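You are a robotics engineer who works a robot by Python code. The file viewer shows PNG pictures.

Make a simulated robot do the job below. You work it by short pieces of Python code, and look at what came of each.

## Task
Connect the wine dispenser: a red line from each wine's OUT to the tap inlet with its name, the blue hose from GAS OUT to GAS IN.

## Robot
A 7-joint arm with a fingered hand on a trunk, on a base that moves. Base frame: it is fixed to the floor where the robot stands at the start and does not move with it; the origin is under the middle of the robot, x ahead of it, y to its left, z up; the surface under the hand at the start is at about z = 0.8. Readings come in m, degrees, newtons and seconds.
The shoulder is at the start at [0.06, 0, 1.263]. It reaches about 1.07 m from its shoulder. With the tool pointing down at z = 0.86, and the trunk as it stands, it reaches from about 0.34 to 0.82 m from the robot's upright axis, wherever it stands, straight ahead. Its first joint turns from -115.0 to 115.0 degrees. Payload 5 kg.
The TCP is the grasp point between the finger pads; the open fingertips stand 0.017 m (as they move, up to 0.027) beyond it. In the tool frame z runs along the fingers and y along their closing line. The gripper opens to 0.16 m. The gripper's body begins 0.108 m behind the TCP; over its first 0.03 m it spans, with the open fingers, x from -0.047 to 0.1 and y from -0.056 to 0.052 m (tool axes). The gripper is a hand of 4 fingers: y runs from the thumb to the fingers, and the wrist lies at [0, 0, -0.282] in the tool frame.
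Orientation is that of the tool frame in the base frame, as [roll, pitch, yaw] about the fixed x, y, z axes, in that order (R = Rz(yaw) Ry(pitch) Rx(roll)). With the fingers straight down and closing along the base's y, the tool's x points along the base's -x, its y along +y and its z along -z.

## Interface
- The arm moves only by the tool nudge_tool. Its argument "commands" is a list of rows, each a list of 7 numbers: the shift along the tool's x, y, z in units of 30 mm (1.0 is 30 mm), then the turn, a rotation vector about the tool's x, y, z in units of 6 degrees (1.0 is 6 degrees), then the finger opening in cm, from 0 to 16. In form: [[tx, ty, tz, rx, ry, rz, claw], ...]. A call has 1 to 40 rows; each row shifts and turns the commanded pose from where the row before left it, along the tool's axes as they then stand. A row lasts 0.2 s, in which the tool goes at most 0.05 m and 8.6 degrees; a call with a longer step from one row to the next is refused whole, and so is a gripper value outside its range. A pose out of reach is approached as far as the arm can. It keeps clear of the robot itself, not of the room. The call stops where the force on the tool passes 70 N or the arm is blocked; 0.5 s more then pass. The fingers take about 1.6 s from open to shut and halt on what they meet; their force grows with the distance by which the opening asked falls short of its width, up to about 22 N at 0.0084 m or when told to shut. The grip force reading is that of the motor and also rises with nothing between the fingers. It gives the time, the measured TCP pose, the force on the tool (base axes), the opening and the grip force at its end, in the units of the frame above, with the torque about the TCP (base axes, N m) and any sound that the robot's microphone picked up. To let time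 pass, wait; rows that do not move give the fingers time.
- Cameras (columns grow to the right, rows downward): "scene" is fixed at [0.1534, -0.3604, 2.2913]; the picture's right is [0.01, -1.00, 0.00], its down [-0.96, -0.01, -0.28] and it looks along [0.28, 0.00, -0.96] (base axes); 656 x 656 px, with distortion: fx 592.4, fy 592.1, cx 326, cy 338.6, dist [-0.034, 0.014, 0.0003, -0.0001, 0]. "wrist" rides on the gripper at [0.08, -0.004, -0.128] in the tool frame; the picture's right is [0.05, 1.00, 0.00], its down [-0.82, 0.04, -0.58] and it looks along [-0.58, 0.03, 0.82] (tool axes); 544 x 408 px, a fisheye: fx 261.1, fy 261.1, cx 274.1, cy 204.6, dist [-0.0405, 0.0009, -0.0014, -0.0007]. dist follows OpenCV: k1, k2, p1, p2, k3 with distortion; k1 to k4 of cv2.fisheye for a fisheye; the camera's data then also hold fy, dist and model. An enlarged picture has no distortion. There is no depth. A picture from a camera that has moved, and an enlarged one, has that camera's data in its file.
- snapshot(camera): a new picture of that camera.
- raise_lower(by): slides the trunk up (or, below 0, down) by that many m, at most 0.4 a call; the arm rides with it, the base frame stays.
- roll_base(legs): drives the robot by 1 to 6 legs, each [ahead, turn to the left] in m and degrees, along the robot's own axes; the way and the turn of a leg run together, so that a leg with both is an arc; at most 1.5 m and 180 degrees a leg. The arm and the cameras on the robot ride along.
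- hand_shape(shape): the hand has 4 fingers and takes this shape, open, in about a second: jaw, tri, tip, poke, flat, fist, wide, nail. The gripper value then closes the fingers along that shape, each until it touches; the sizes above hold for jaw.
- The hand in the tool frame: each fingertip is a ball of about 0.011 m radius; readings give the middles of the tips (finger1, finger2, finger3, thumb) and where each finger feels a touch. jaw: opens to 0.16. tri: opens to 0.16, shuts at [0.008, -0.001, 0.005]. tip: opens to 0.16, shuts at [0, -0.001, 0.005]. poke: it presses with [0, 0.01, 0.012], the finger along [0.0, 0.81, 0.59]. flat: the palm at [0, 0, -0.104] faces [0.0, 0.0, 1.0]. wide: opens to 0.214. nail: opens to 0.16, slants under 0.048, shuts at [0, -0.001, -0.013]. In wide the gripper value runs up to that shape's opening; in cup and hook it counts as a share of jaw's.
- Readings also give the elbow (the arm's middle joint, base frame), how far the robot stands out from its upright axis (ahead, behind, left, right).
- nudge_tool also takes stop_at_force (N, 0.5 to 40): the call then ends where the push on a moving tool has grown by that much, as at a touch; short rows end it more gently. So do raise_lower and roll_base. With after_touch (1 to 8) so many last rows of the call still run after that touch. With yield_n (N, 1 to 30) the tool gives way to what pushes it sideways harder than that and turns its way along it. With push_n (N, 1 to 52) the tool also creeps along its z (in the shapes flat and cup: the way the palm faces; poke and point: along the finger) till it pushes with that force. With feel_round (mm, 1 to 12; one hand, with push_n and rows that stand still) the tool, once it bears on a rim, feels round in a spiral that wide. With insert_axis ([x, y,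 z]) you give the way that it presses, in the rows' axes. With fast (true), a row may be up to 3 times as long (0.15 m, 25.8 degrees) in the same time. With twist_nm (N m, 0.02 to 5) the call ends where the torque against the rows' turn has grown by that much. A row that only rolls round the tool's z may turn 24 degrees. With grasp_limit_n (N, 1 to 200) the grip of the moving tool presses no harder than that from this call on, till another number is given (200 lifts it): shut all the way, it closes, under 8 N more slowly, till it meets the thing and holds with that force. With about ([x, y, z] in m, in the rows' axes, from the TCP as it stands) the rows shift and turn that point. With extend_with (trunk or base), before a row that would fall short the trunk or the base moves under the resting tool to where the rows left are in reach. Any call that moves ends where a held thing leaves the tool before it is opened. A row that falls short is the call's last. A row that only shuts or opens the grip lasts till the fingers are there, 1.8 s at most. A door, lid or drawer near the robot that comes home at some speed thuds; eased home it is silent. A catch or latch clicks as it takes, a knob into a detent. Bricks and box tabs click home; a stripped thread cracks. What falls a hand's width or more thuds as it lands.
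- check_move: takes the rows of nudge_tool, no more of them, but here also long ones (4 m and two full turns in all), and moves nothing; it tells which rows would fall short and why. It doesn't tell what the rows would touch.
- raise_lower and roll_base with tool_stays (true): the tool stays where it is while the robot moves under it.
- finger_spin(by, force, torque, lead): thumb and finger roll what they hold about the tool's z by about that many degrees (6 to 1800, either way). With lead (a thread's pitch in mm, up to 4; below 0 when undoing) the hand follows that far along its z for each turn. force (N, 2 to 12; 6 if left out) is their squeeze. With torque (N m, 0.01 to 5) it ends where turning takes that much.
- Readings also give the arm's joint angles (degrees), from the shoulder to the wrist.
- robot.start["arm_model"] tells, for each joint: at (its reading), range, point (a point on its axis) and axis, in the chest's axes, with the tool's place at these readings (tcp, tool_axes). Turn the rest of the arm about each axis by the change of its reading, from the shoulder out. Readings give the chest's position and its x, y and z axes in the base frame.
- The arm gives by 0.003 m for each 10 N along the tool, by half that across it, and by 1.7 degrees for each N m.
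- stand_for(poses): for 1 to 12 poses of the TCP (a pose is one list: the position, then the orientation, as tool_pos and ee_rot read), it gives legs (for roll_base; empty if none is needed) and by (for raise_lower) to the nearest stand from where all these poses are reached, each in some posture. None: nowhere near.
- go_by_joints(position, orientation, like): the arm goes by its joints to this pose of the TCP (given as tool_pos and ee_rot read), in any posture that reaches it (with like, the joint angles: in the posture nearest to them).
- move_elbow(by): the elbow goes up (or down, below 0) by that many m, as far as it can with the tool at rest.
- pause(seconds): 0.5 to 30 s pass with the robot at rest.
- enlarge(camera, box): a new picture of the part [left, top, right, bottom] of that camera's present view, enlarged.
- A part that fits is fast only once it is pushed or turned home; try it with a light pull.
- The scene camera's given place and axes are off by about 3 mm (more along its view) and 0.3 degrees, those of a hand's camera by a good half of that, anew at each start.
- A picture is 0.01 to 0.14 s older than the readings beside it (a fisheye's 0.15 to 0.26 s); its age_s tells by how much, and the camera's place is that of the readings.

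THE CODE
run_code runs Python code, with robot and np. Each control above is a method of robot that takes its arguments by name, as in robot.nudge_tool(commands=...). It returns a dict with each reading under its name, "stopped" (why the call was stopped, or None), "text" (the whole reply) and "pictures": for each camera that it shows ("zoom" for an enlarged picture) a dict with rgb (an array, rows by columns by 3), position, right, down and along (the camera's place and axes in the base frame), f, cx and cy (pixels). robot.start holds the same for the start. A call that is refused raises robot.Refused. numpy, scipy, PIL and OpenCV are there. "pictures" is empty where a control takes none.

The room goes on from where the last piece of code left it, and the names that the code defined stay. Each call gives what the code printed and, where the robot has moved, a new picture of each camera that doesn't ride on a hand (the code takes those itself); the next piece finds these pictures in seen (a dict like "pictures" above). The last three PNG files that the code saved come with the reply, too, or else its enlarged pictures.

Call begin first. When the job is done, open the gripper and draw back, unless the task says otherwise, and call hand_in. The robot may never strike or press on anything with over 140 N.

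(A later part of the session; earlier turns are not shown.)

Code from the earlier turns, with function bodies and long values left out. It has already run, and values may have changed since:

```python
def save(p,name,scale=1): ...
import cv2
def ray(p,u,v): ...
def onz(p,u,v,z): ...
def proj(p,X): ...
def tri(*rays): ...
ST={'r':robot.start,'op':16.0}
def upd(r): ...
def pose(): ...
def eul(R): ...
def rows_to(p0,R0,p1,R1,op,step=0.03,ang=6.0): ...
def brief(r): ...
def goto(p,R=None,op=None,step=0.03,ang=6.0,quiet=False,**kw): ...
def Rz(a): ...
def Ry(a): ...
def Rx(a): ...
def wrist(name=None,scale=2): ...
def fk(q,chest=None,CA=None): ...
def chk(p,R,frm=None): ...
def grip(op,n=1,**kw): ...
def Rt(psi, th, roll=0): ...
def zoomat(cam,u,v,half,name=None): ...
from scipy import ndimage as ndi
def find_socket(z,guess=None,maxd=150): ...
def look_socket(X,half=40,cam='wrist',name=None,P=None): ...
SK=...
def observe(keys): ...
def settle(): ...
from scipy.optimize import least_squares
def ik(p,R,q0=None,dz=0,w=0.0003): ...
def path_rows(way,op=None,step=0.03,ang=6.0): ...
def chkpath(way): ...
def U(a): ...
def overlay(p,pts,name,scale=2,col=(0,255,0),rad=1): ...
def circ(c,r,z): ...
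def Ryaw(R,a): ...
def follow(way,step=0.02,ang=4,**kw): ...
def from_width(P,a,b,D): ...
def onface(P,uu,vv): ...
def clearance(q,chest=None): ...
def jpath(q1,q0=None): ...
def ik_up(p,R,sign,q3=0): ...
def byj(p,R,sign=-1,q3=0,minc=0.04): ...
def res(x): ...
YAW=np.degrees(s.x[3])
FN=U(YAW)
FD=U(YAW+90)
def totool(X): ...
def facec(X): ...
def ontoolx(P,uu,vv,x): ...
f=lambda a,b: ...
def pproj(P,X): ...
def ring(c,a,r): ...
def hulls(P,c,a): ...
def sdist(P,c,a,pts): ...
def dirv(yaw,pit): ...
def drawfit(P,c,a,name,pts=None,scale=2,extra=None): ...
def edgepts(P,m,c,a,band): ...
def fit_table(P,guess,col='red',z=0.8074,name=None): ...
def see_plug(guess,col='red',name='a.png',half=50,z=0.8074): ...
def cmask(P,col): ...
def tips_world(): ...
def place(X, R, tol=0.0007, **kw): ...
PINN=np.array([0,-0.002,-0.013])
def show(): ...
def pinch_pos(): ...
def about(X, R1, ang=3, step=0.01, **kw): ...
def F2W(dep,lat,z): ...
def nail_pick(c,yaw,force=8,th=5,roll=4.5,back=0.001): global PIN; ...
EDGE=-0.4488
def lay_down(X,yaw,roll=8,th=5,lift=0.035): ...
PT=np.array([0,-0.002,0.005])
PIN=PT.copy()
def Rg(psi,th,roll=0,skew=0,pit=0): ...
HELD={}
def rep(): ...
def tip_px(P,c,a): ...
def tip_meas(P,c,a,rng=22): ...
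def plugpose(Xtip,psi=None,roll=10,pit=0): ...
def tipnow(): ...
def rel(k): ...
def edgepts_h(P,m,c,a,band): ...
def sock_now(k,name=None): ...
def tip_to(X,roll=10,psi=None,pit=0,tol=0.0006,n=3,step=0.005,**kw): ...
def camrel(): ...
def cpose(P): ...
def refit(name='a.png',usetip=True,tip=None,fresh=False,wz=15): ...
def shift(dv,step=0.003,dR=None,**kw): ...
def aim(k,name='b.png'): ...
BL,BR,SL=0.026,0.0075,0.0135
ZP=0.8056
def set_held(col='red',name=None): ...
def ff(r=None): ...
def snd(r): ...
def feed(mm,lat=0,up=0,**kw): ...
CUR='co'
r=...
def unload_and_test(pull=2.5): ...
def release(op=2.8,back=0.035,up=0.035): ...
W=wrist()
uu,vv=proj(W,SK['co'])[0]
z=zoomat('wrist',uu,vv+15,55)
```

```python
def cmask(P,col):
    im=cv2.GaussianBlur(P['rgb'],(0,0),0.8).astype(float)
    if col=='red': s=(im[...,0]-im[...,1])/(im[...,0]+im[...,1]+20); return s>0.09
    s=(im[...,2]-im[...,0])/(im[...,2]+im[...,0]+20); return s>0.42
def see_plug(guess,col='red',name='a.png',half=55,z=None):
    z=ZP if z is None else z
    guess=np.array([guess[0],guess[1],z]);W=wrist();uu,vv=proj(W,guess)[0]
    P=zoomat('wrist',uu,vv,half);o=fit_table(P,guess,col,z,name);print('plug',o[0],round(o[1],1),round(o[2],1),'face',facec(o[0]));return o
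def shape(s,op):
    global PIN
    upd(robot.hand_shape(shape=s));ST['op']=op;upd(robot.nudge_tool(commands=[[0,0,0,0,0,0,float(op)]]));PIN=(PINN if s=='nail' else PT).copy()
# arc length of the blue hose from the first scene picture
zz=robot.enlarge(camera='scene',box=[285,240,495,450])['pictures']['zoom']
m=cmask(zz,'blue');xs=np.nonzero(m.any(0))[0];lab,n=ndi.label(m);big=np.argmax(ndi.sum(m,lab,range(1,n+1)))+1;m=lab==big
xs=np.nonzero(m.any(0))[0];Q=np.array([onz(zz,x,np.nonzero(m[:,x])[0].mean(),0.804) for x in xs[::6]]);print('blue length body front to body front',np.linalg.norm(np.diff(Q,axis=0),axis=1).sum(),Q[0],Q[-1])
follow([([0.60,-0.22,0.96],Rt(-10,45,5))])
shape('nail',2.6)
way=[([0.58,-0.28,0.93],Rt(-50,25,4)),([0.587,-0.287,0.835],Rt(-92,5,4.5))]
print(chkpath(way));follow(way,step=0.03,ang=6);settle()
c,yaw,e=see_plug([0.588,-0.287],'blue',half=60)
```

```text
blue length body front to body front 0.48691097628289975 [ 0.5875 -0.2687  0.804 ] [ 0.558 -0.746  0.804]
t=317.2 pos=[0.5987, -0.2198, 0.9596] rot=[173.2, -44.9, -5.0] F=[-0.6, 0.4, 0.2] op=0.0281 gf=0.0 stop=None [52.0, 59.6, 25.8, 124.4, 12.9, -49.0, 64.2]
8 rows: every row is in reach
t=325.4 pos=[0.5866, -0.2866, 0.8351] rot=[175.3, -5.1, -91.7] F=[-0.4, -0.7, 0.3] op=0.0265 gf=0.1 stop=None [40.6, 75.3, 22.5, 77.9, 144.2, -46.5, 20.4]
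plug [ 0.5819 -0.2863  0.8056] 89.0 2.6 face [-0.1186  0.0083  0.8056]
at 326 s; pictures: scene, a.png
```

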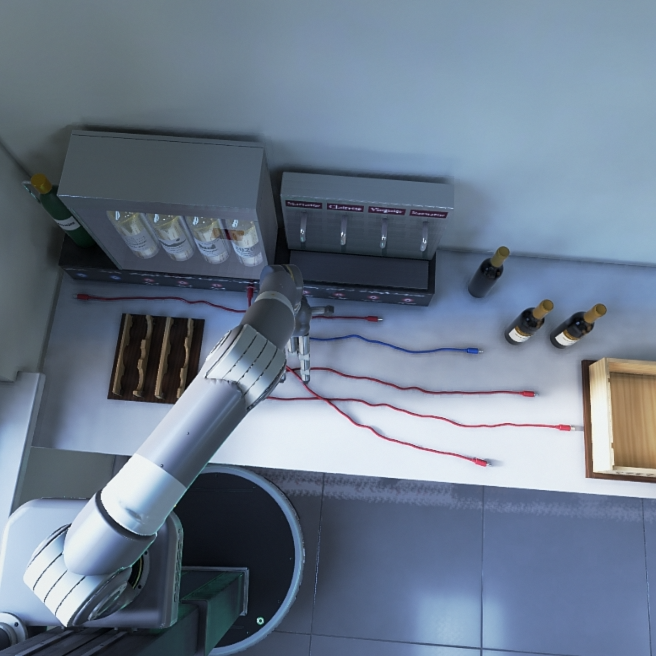

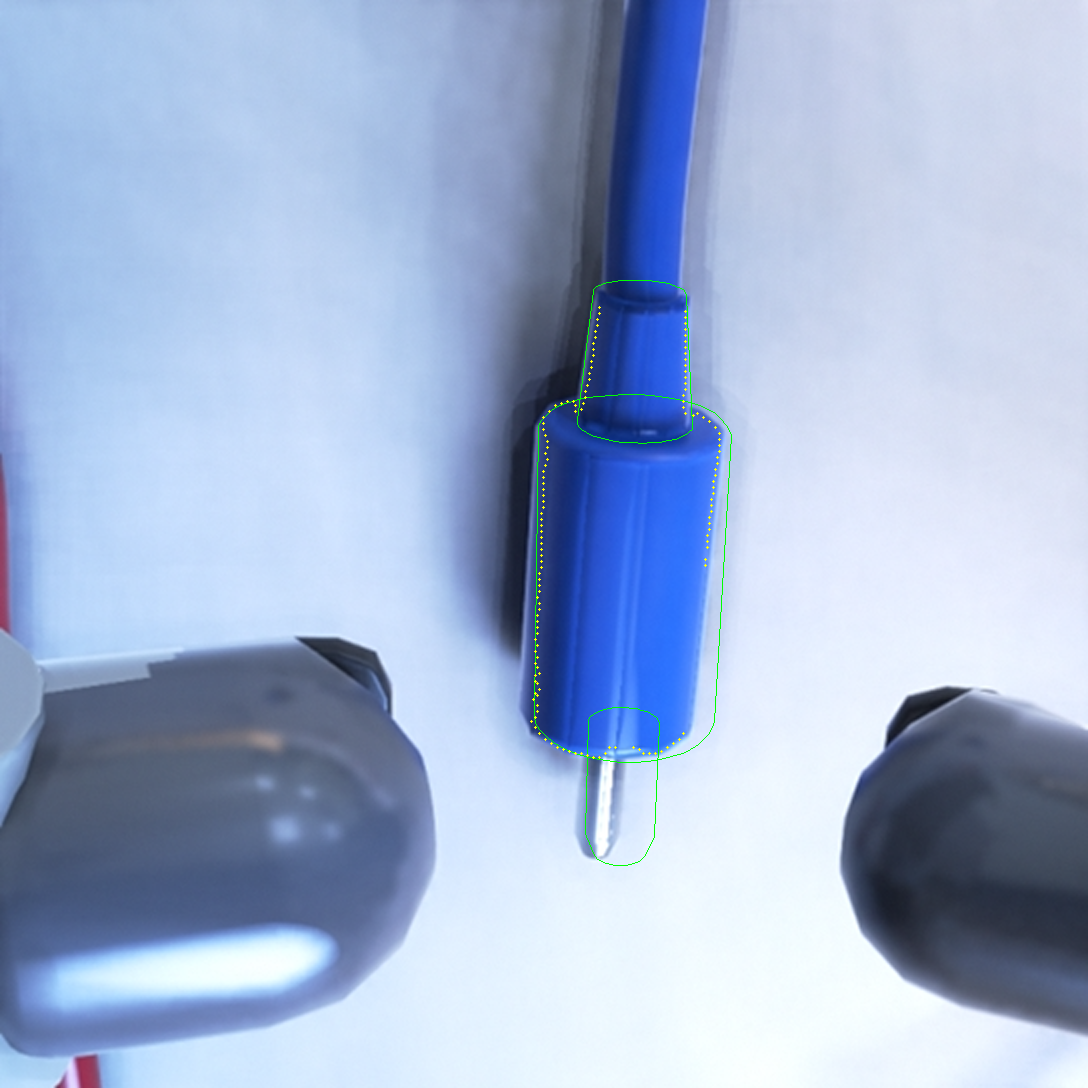

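```python
SRD={'red':0.003,'blue':0.002};COL='blue'
def hulls(P,c,a):
    H=lambda X: cv2.convexHull(pproj(P,X).astype(np.float32));SR=SRD[COL]
    body=H(np.r_[ring(c+a*BL/2,a,BR-0.0005),ring(c+a*(BL/2-0.0006),a,BR),ring(c-a*(BL/2-0.0006),a,BR),ring(c-a*BL/2,a,BR-0.0005)])
    boot=H(np.r_[ring(c-a*BL/2,a,0.0045),ring(c-a*(BL/2+0.0102),a,0.0035)])
    stem=H(np.r_[ring(c+a*BL/2,a,SR),ring(c+a*(BL/2+SL-SR),a,SR),ring(c+a*(BL/2+SL-SR/3),a,SR*0.73),ring(c+a*(BL/2+SL),a,SR/6)])
    return body,boot,stem
def fit_table(P,guess,col='red',z=0.8074,name=None):
    global COL
    COL=col
    m=cmask(P,col);g=pproj(P,guess)[0]
    s=P['f']/((np.array(guess)-P['position'])@P['along'])
    k=int(0.0100*s)|1
    mo=cv2.morphologyEx(m.astype(np.uint8),cv2.MORPH_OPEN,cv2.getStructuringElement(cv2.MORPH_ELLIPSE,(k,k)))
    lab,n=ndi.label(mo);cm=ndi.center_of_mass(mo,lab,range(1,n+1))
    i=int(np.argmin([np.hypot(x-g[0],y-g[1]) for y,x in cm]))
    ys,xs=np.nonzero(lab==i+1);sel=slice(None,None,max(1,len(xs)//400))
    Q=np.array([onz(P,x,y,z) for x,y in zip(xs[sel],ys[sel])]);c=Q.mean(0)
    a=np.linalg.eigh(np.cov((Q-c)[:,:2].T))[1][:,1];a=np.array([a[0],a[1],0])
    def hit(a):
        q=np.round(pproj(P,np.array([c-a*t for t in np.linspace(0.017,0.024,6)]))).astype(int);q=np.clip(q,0,m.shape[0]-1);return m[q[:,1],q[:,0]].sum()
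    if hit(-a)>hit(a): a=-a
    x=np.array([c[0]*1000,c[1]*1000,np.degrees(np.arctan2(a[1],a[0])),1.5])
    un=lambda x:(np.array([x[0]/1000,x[1]/1000,z]),U(x[2]))
    for band,fs in ((0.003*s,6),(0.002*s,3),(0.0015*s,2)):
        pts=edgepts(P,m,*un(x),band)
        x0=x.copy()
        x=x0+least_squares(lambda e:sdist(P,*un(x0+e-1),pts)-(x0+e-1)[3],np.ones(4),loss='soft_l1',f_scale=fs,diff_step=0.05).x-1
    c,a=un(x)
    if name: drawfit(P,c,a,name,pts)
    return c,float(x[2]),float(np.median(np.abs(sdist(P,c,a,pts)-x[3])))
c,yaw,e=see_plug(c,'blue',half=55)
def nail_pick(c,yaw,force=8,th=5,roll=4.5,back=0.001,flip=False):
    global PIN
    PIN=PINN.copy()
    Rp=Rt(yaw+(180 if flip else 0),th,roll);X=c-U(yaw)*back
    place(np.array([X[0],X[1],0.817]),Rp,step=0.008,tol=0.001)
    r=upd(robot.nudge_tool(commands=[[0,0,0,0,0,0,ST['op']]]*8,push_n=3))
    ST['op']=0;r=upd(robot.nudge_tool(commands=[[0,0,0,0,0,0,0]]*3,grasp_limit_n=5,push_n=3));show()
    p,R=pose();goto(p+[0,0,0.016],R,step=0.008,quiet=True)
    r=upd(robot.nudge_tool(commands=[[0,0,0,0,0,0,0]]*2,grasp_limit_n=force));show()
    return ST['r']['opening']>0.005
print(nail_pick(c,yaw,force=15,flip=True))
z=zoomat('wrist',272,200,55);save(z,'b.png',2)
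```

```text
plug [ 0.5825 -0.2863  0.8056] 87.0 1.9 face [-0.118   0.0083  0.8056]
pinch [ 0.582  -0.2879  0.8168] err [-0.5 -0.6 -0.2] t=327.3 pos=[0.579, -0.2889, 0.804] rot=[175.7, -5.1, -92.7] F=[0.0, 0.8, -0.1] op=0.0265 gf=0.1 stop=None
  tips [[0.47, -0.3141, 0.8111], [0.5641, -0.2876, 0.813], [0.4692, -0.2543, 0.8097], [0.5971, -0.2891, 0.8134]] 
  touch [None, [-0.0005, 0.0055, -0.0103], [-0.0315, 0.1081, 0.0049], [0.0008, -0.0106, -0.0103]] F [0.35, -0.2, 2.0] T [0.09, 0.21, 0.03] op 0.0094 gf 5.2
  tips [[0.4811, -0.3143, 0.8203], [0.5665, -0.2887, 0.8279], [0.4825, -0.2551, 0.8161], [0.5979, -0.2893, 0.8278]] 
  touch [None, [-0.0002, 0.0051, -0.0093], None, [0.0, -0.0082, -0.0104]] F [-0.06, 0.1, -0.03] T [0.0, -0.01, -0.02] op 0.0077 gf 15.3
True
at 333 s; pictures: scene, a.png, b.png
```

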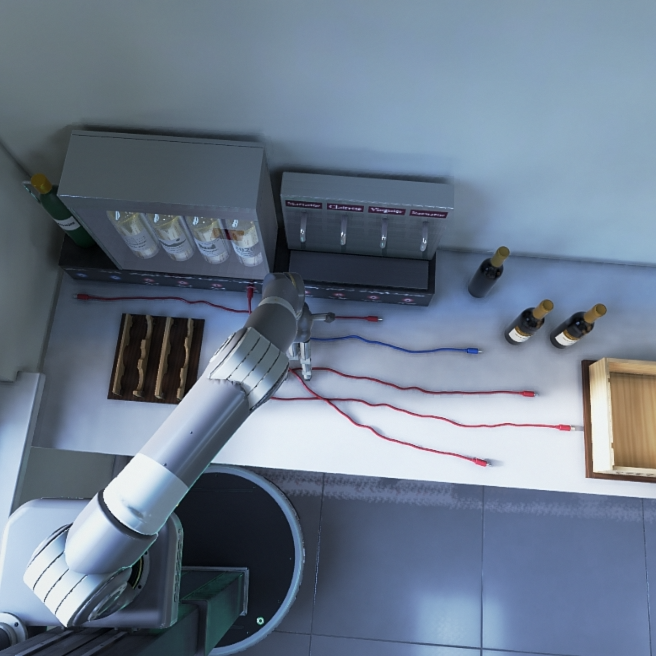

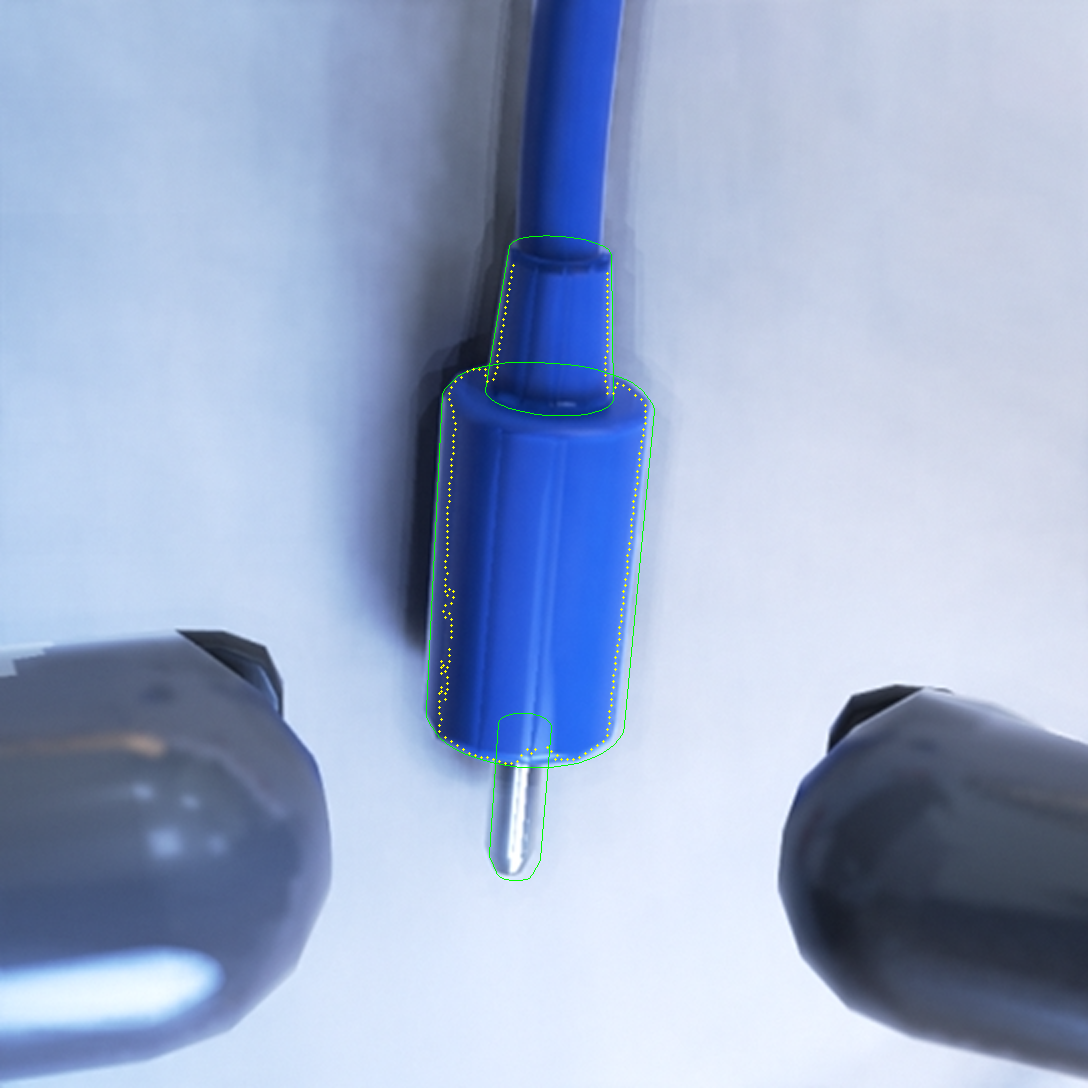

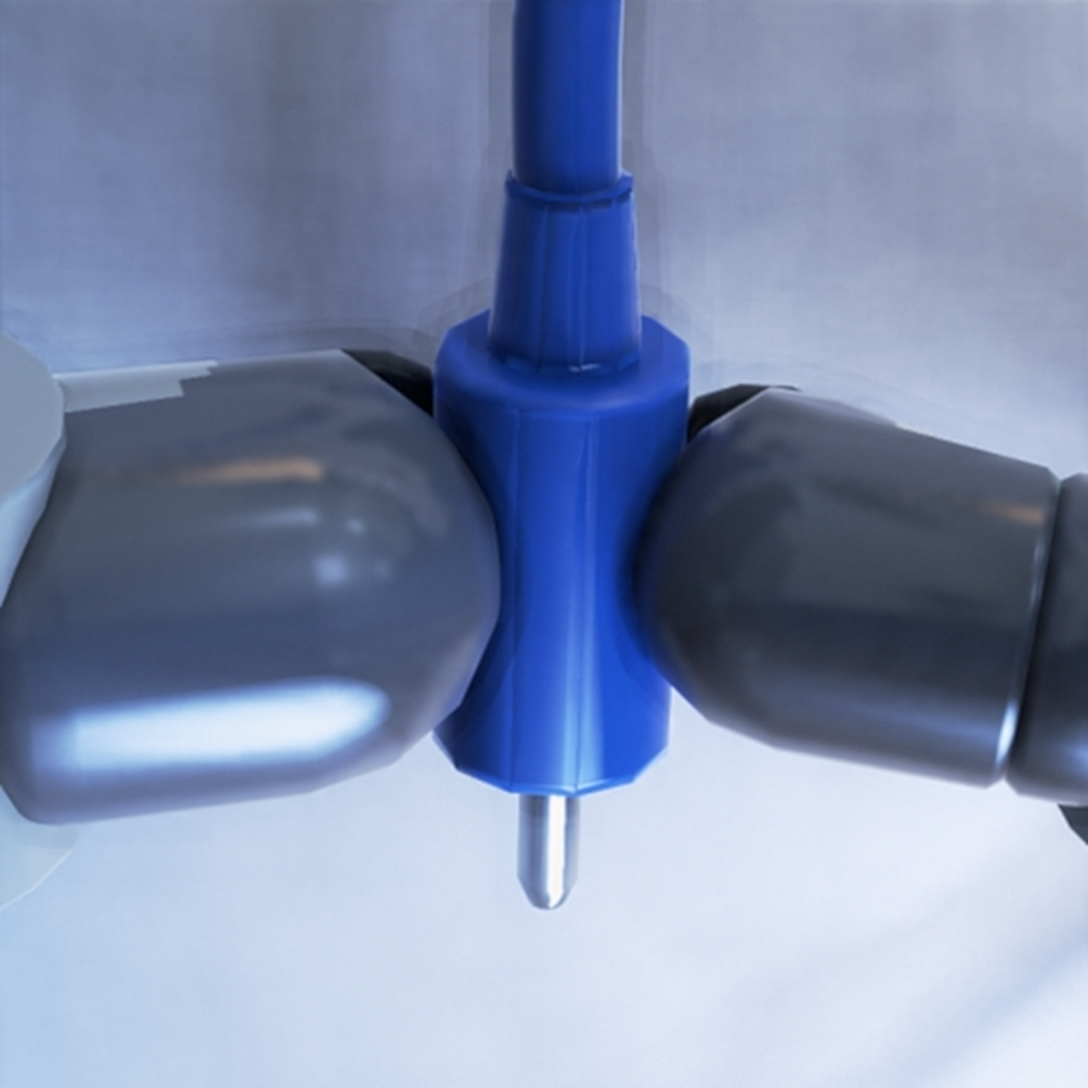

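```python
Rf=Rt(-92,5,4.5)
way=[([0.56,-0.31,0.90],Rf),([0.53,-0.45,1.10],Rf),([0.51,-0.53,1.31],Rf)]
way2=[([0.40,-0.25,1.31],Rf),(F2W(-0.37,0.08,1.30),Rf),(F2W(-0.37,0.10,1.22),Rf),(F2W(-0.39,0.30,1.02),Rf),(F2W(-0.42,0.48,0.85),Rf)]
print(chkpath(way+way2))
follow(way,step=0.02);upd(robot.pause(seconds=2));show()
print(chkpath(way2))
W=wrist('a.png')
```

```text
31 rows: every row is in reach
t=339.5 pos=[0.5091, -0.53, 1.3102] rot=[175.7, -4.9, -92.1] F=[-0.7, 0.0, -1.4] op=0.0066 gf=14.6 stop=None [74.5, 59.8, 71.4, 54.4, 158.6, -118.3, 17.8]
  tips [[0.4134, -0.5569, 1.315], [0.4966, -0.5295, 1.3237], [0.4148, -0.4969, 1.3101], [0.5268, -0.5305, 1.322]] 
  touch [None, [0.0013, 0.0053, -0.0081], None, [0.0012, -0.0083, -0.0083]] F [-0.05, 0.13, -0.57] T [0.02, -0.01, -0.03] op 0.0066 gf 14.7
20 rows: would fall short: row 14 (row 14: joint 4 at its end (1 is at the shoulder); short by 0.029 m and 0.0 degrees; another posture of the arm reaches the last pose; with extend_with the robot looks for a place from which the rows are in reach)
at 342 s; pictures: scene, a.png
```

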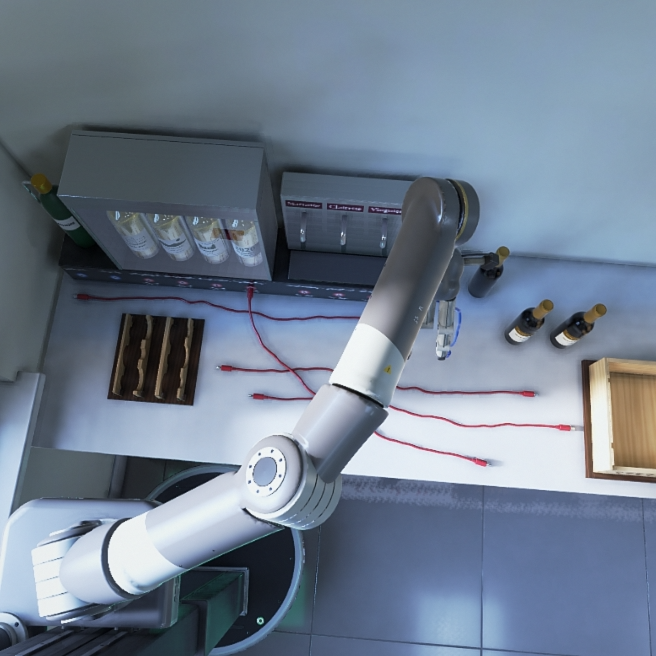

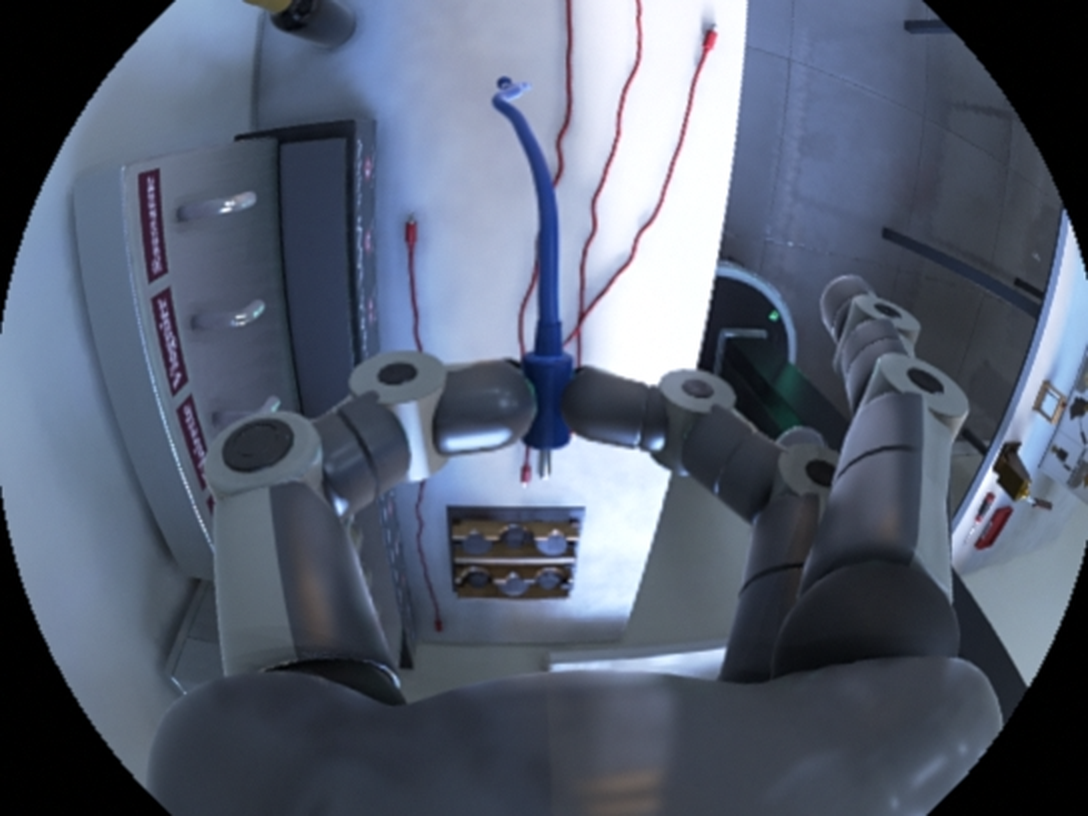

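```python
way2=[(F2W(-0.33,-0.08,1.31),Rf),(F2W(-0.36,-0.05,1.24),Rf),(F2W(-0.375,0.10,1.0),Rf),(F2W(-0.385,0.22,0.87),Rf),(F2W(-0.40,0.47,0.84),Rf)]
t=chkpath(way2);print(t)
if 'every row' in t:
    follow(way2[:1],step=0.015);upd(robot.pause(seconds=1.5));follow(way2[1:],step=0.02);settle();show()
    W=wrist('a.png');z=zoomat('wrist',272,200,55);save(z,'b.png',2)
```

```text
19 rows: every row is in reach
t=347.3 pos=[0.3652, -0.36, 1.3099] rot=[175.4, -4.9, -91.7] F=[0.7, -0.1, -0.6] op=0.0066 gf=14.6 stop=None [110.9, 42.7, 91.7, 107.9, 160.9, -98.6, 25.5]
t=358.1 pos=[0.3293, 0.1918, 0.8398] rot=[175.8, -5.0, -91.1] F=[0.7, -0.3, 0.0] op=0.0065 gf=15.3 stop=None [31.5, 106.6, 60.7, 124.5, 94.1, -97.4, 130.8]
  tips [[0.2343, 0.1634, 0.8439], [0.3171, 0.1923, 0.853], [0.2347, 0.2234, 0.8391], [0.3472, 0.1918, 0.8513]] 
  touch [None, [0.0028, 0.0044, -0.0047], None, [0.0032, -0.0093, -0.0054]] F [0.33, -0.04, -0.17] T [0.01, 0.0, 0.01] op 0.0065 gf 14.7
at 359 s; pictures: scene, a.png, b.png
```

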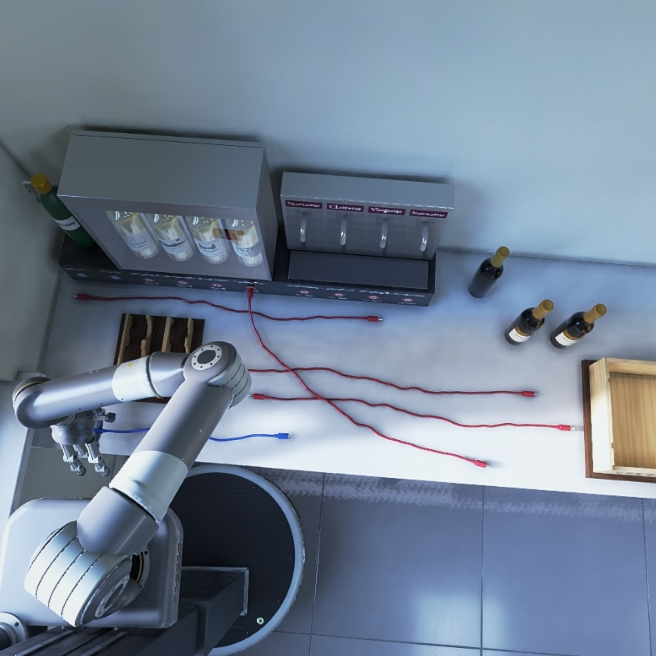

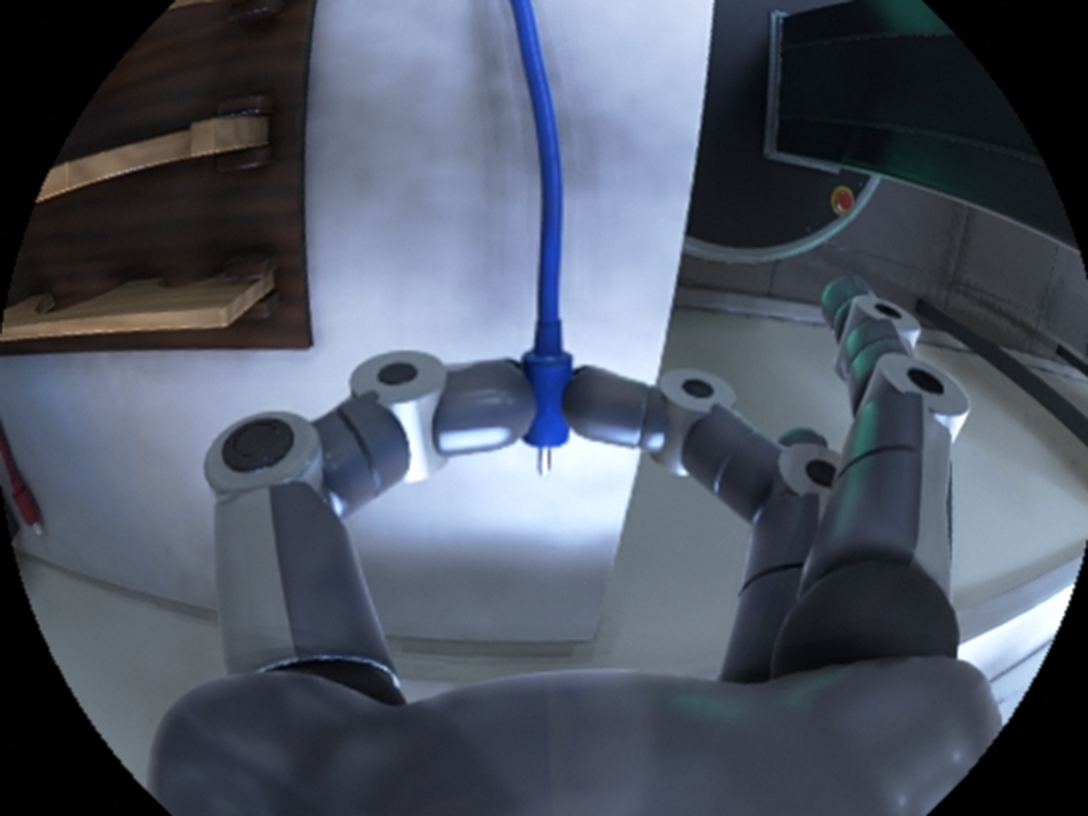

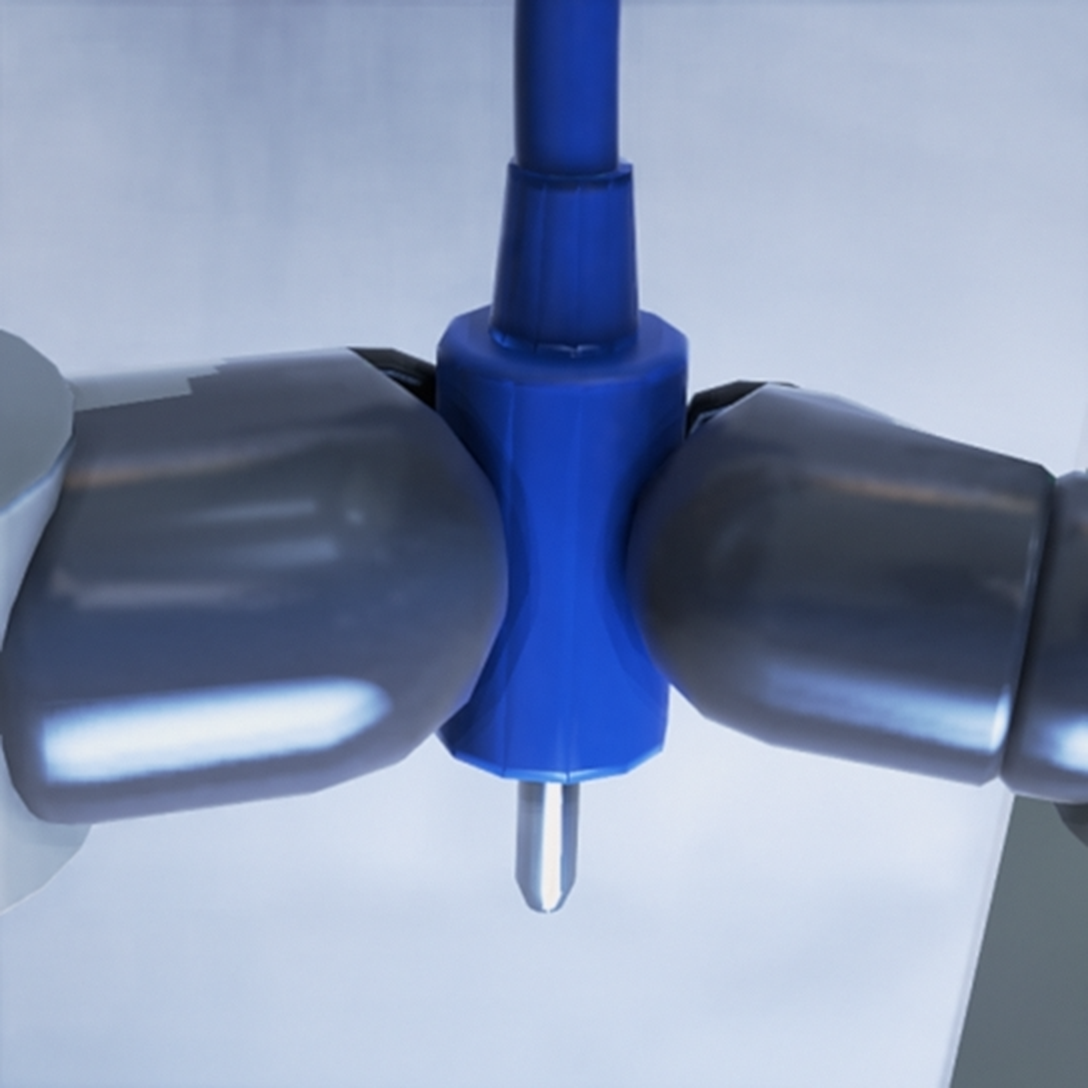

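```python
def lay_down(X,yaw,roll=8,th=5,lift=0.035,flip=False,depth=0.0055):
    Rn=Rt(yaw+(180 if flip else 0),th,roll)
    off=Rn@np.array([0,0,depth])
    P=np.array([X[0],X[1],0.8074])-off
    about(P+[0,0,0.012],Rn,step=0.015,ang=5)
    place(P+[0,0,0.004],Rn,step=0.008,tol=0.0008)
    p,R=pose();goto(p-[0,0,0.004],R,step=0.002,quiet=True);show()
    ST['op']=1.6;upd(robot.nudge_tool(commands=[[0,0,0,0,0,0,1.6]]));ST['op']=2.6;upd(robot.nudge_tool(commands=[[0,0,0,0,0,0,2.6]]))
    p,R=pose();goto(p+[0,0,lift],R,step=0.008,quiet=True)
X=F2W(EDGE+0.011,0.49,0.8074)
lay_down(X,YAW+96,roll=3,th=14,flip=True,depth=0.008)
settle();c,yaw,e=see_plug(X,'blue')
p,R=pose();follow([(p+[0.06,-0.03,0.10],R)])
print(ST['r']['elbow'])
for tgt,RR in (([0.40,0.12,0.98],Rt(YAW+96,55,10)),([0.30,0.2,0.84],Rt(YAW+96,58,17))):
    q,e_=ik_up(np.array(tgt),RR,-1);print(q,e_,jpath(q))
```

```text
t=359.8 pos=[0.2935, 0.215, 0.8131] rot=[176.7, -14.2, -87.4] F=[-0.2, -0.9, 0.0] op=0.0065 gf=14.6 stop=None [16.3, 107.7, 58.3, 118.9, 98.0, -103.1, 141.1]
pinch [0.2964 0.217  0.819 ] err [ 0.6 -0.5 -0.1] t=361.6 pos=[0.2939, 0.2138, 0.8065] rot=[177.2, -14.0, -87.3] F=[0.3, -0.3, -0.6] op=0.0065 gf=15.0 stop=None
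  tips [[0.1987, 0.1794, 0.8109], [0.2789, 0.2152, 0.817], [0.1951, 0.2378, 0.7968], [0.3091, 0.2166, 0.8161]] 
  touch [None, [0.0022, 0.0055, -0.0047], None, [0.0031, -0.0086, -0.0061]] F [-0.6, 1.4, -0.8] T [-0.02, 0.04, 0.02] op 0.0065 gf 14.5
plug [0.2927 0.2189 0.8056] 94.0 1.3 face [-0.4408  0.4931  0.8056]
t=368.6 pos=[0.3541, 0.1832, 0.937] rot=[177.1, -13.9, -87.4] F=[-0.2, 0.7, 0.1] op=0.0255 gf=0.1 stop=None [24.0, 93.5, 68.9, 126.6, 114.2, -107.2, 136.3]
[0.4279, -0.1218, 1.3175]
[ 19.  57.  -0. 130. -83. -63.  87.] 0.0 {'wall': 0.033, 'disp': 0.071, 'bottle': 0.657, 'counter': 0.051}
[ 11.  88.  -0. 125. -54. -74.  54.] 0.0 {'wall': 0.033, 'disp': 0.172, 'bottle': 0.66, 'counter': -0.008}
at 369 s; pictures: scene, a.png
```

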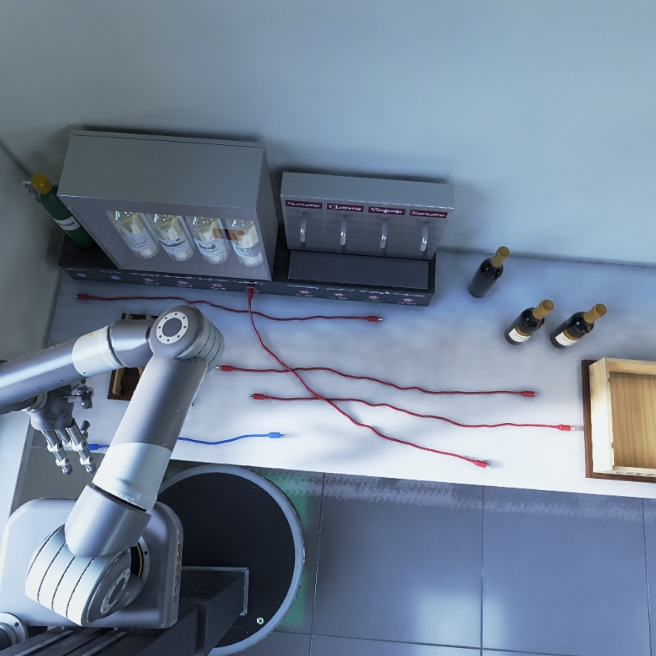

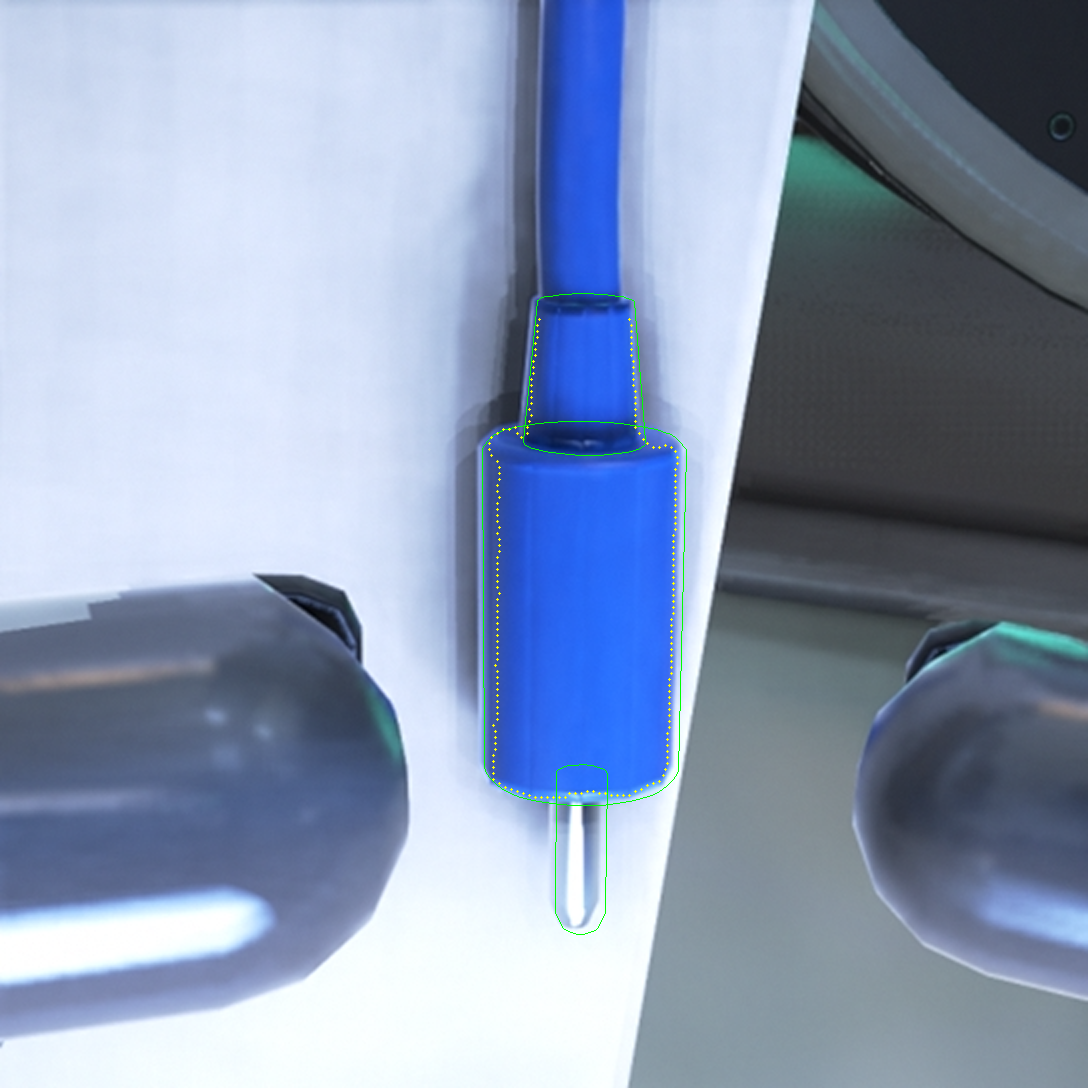

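```python
p,R=pose()
way=[([0.44,0.0,1.03],R),([0.45,-0.12,1.05],R)]
print(chkpath(way));follow(way,step=0.03)
shape('tip',3.0)
byj([0.42,0.02,1.0],Rt(yaw,55,10))
way=[([0.31,0.17,0.87],Rg(yaw,58,15)),([c[0],c[1]-0.016,0.84],Rg(yaw,58,15))]
print(chkpath(way));follow(way,step=0.025);settle()
c,yaw,e=see_plug(c,'blue');W=wrist('b.png')
```

```text
7 rows: every row is in reach
t=371.6 pos=[0.4477, -0.1188, 1.0535] rot=[177.2, -13.8, -87.4] F=[0.7, 0.0, -0.3] op=0.0255 gf=0.0 stop=None [72.5, 85.7, 83.0, 129.7, 122.0, -116.4, 93.9]
[  31.   55.   -0.  121. -102.  -68.  101.] 0.0 {'wall': 0.254, 'disp': -0.013, 'bottle': 0.48, 'counter': 0.182}
Traceback (most recent call last):
  File "code63", line 6, in <module>
    byj([0.42,0.02,1.0],Rt(yaw,55,10))
    ~~~^^^^^^^^^^^^^^^^^^^^^^^^^^^^^^^
  File "code24", line 4, in byj
    assert e<0.002 and min(c.values())>minc
           ^^^^^^^^^^^^^^^^^^^^^^^^^^^^^^^^
AssertionError
at 376 s; pictures: scene
```

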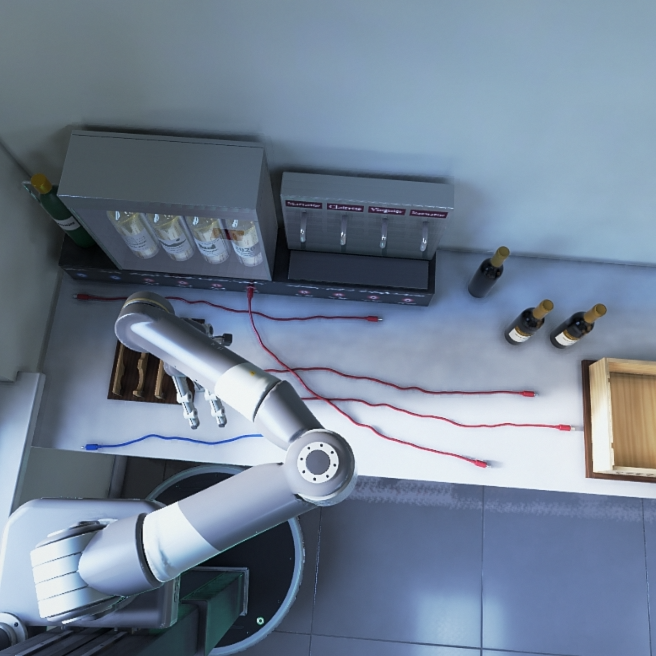

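```python
way=[([0.52,-0.22,1.03],Rt(-60,35,0)),([0.57,-0.22,1.0],Rt(-5,48,0))]
print(chkpath(way));follow(way,step=0.03,ang=6)
r=upd(robot.move_elbow(by=0.25));print(brief(r),r['joint angles'],r['elbow'])
way=[([0.52,-0.1,0.97],Rt(45,50,5)),([0.40,0.05,0.94],Rt(yaw,55,10)),([0.31,0.17,0.87],Rg(yaw,58,15)),([c[0],c[1]-0.016,0.84],Rg(yaw,58,15))]
t=chkpath(way);print(t)
if 'every row' in t:
    follow(way,step=0.025,ang=6);settle()
    c,yaw,e=see_plug(c,'blue');W=wrist('b.png')
```

```text
8 rows: every row is in reach
t=379.1 pos=[0.5717, -0.2202, 0.9982] rot=[179.6, -47.7, -4.3] F=[-0.5, 0.5, -0.7] op=0.0289 gf=0.1 stop=None [100.0, 97.0, 65.4, 129.7, 39.5, -51.0, -15.4]
t=381.7 pos=[0.5714, -0.2199, 0.9983] rot=[179.8, -48.0, -4.7] F=[-0.2, -0.2, 0.2] op=0.0289 gf=0.0 stop=None [65.3, 56.7, 31.4, 129.8, -3.6, -43.2, 65.6] [0.2214, -0.302, 1.5422]
14 rows: every row is in reach
t=387.6 pos=[0.293, 0.2029, 0.8433] rot=[152.9, -55.2, 116.5] F=[-0.3, -0.2, -0.5] op=0.0289 gf=0.0 stop=None [65.3, 101.3, 27.0, 125.1, -126.9, -7.8, 58.4]
plug [0.2956 0.2203 0.8056] 93.8 0.8 face [-0.438   0.4947  0.8056]
at 388 s; pictures: scene, a.png, b.png
```

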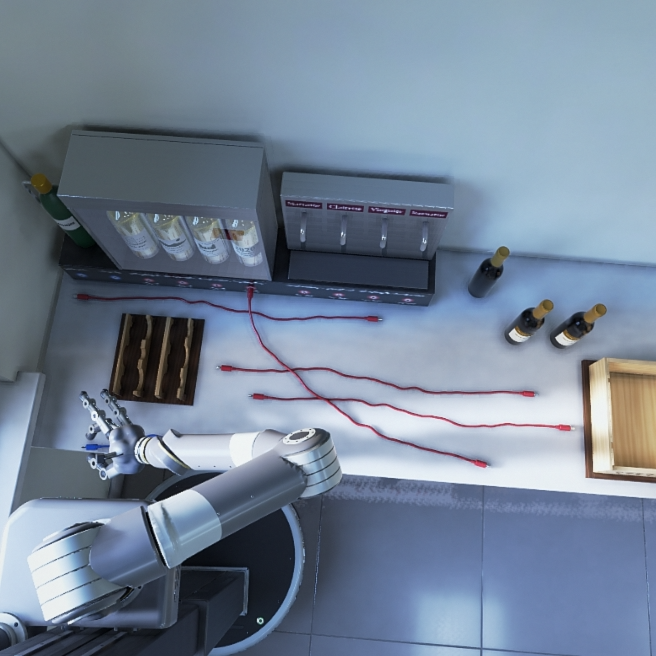

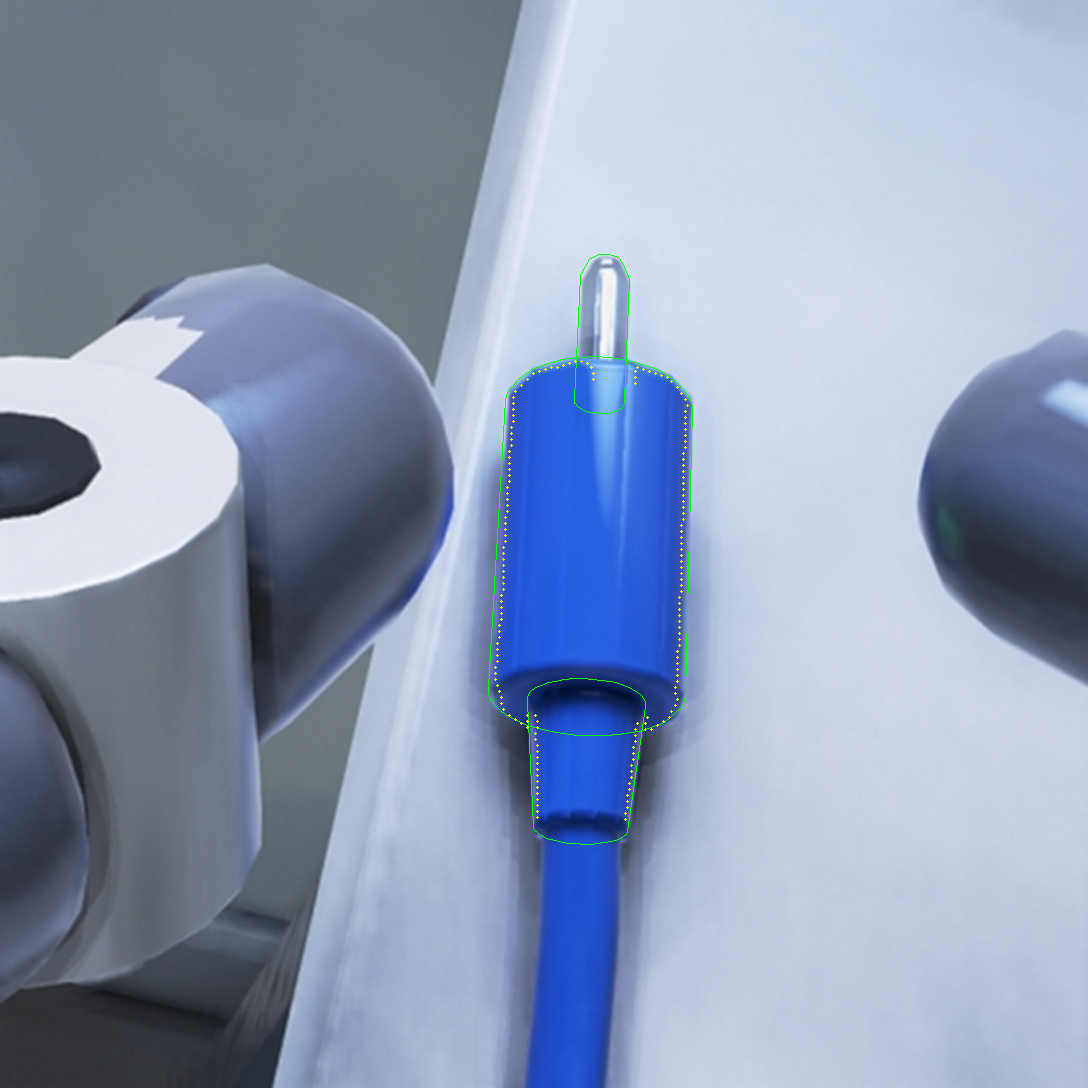

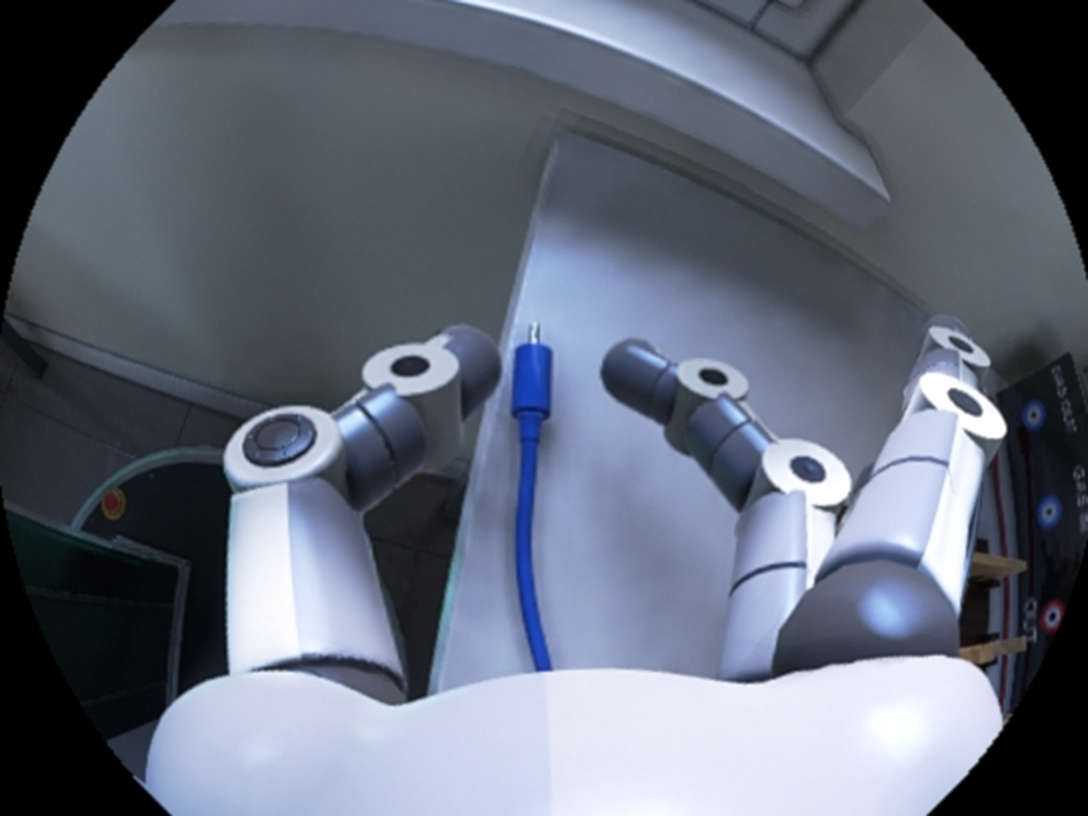

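```python
r=upd(robot.move_elbow(by=0.15));print(brief(r),r['joint angles'],r['elbow'])
def tip_grab(c,yaw,col,th=58,roll=17,skew=2,back=0.0085,e=0.008,z=0.8085):
    Rp=Rg(yaw,th,roll,skew)
    fc=facec(c-U(yaw)*back)
    X=F2W(EDGE+e,fc[1],z)
    place(X+[0,0,0.014],Rp,step=0.008,tol=0.0015)
    place(X,Rp,step=0.003,tol=0.001);settle();show()
    P=zoomat('wrist',272,185,55);p,R=cpose(P);c2,y2,_=fit_table(P,np.array([c[0],c[1],ZP]),col,ZP,'a.png')
    print('plug rel pinch (along, lateral, up) mm',(np.array([(c2-p-R@PT)@U(y2),(c2-p-R@PT)@U(y2+90),(c2-p-R@PT)[2]])*1000).round(1))
def tip_close(col,inward=1):
    ST['op']=0;upd(robot.nudge_tool(commands=[[0,0,0,0,0,0,0]]*3,grasp_limit_n=6));show()
    set_held(col,'b.png')
    shift(FN*0.003+[0,0,0.012],step=0.006)
    upd(robot.nudge_tool(commands=[[0,0,0,0,0,0,0]]*2,grasp_limit_n=200));show()
    shift(FN*0.02+[0,0,0.03],step=0.01);settle()
    refit('c.png')
settle();c,yaw,e=see_plug(c,'blue',name=None)
tip_grab(c,yaw,'blue',th=63,roll=18,skew=0)
```

```text
t=390.8 pos=[0.2913, 0.2014, 0.8431] rot=[153.3, -55.1, 116.4] F=[1.0, 0.2, 0.9] op=0.0289 gf=0.1 stop=None [25.4, 87.8, 8.2, 125.3, -68.1, -55.0, 47.2] [0.4146, -0.1613, 1.3354]
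plug [0.2957 0.2198 0.8056] 93.9 0.7 face [-0.4378  0.4942  0.8056]
pinch [0.2932 0.2118 0.8216] err [ 1.   0.2 -0.9] t=392.7 pos=[0.2947, 0.2074, 0.8244] rot=[144.6, -58.0, 125.0] F=[0.4, -0.6, -0.7] op=0.0289 gf=0.1 stop=None
pinch [0.2921 0.2118 0.8087] err [-0.1  0.3  0.2] t=395.0 pos=[0.2936, 0.2074, 0.8115] rot=[144.5, -58.0, 124.9] F=[-0.8, 0.4, -0.1] op=0.0289 gf=0.0 stop=None
  tips [[0.4003, 0.2139, 0.881], [0.3173, 0.2145, 0.8163], [0.4202, 0.1883, 0.8307], [0.267, 0.2095, 0.8015]] 
  touch None F [-0.53, 0.05, 0.01] T [0.01, -0.05, -0.03] op 0.0289 gf 0.0
plug rel pinch (along, lateral, up) mm [-0.5 -4.4 -3.9]
at 396 s; pictures: scene, a.png
```

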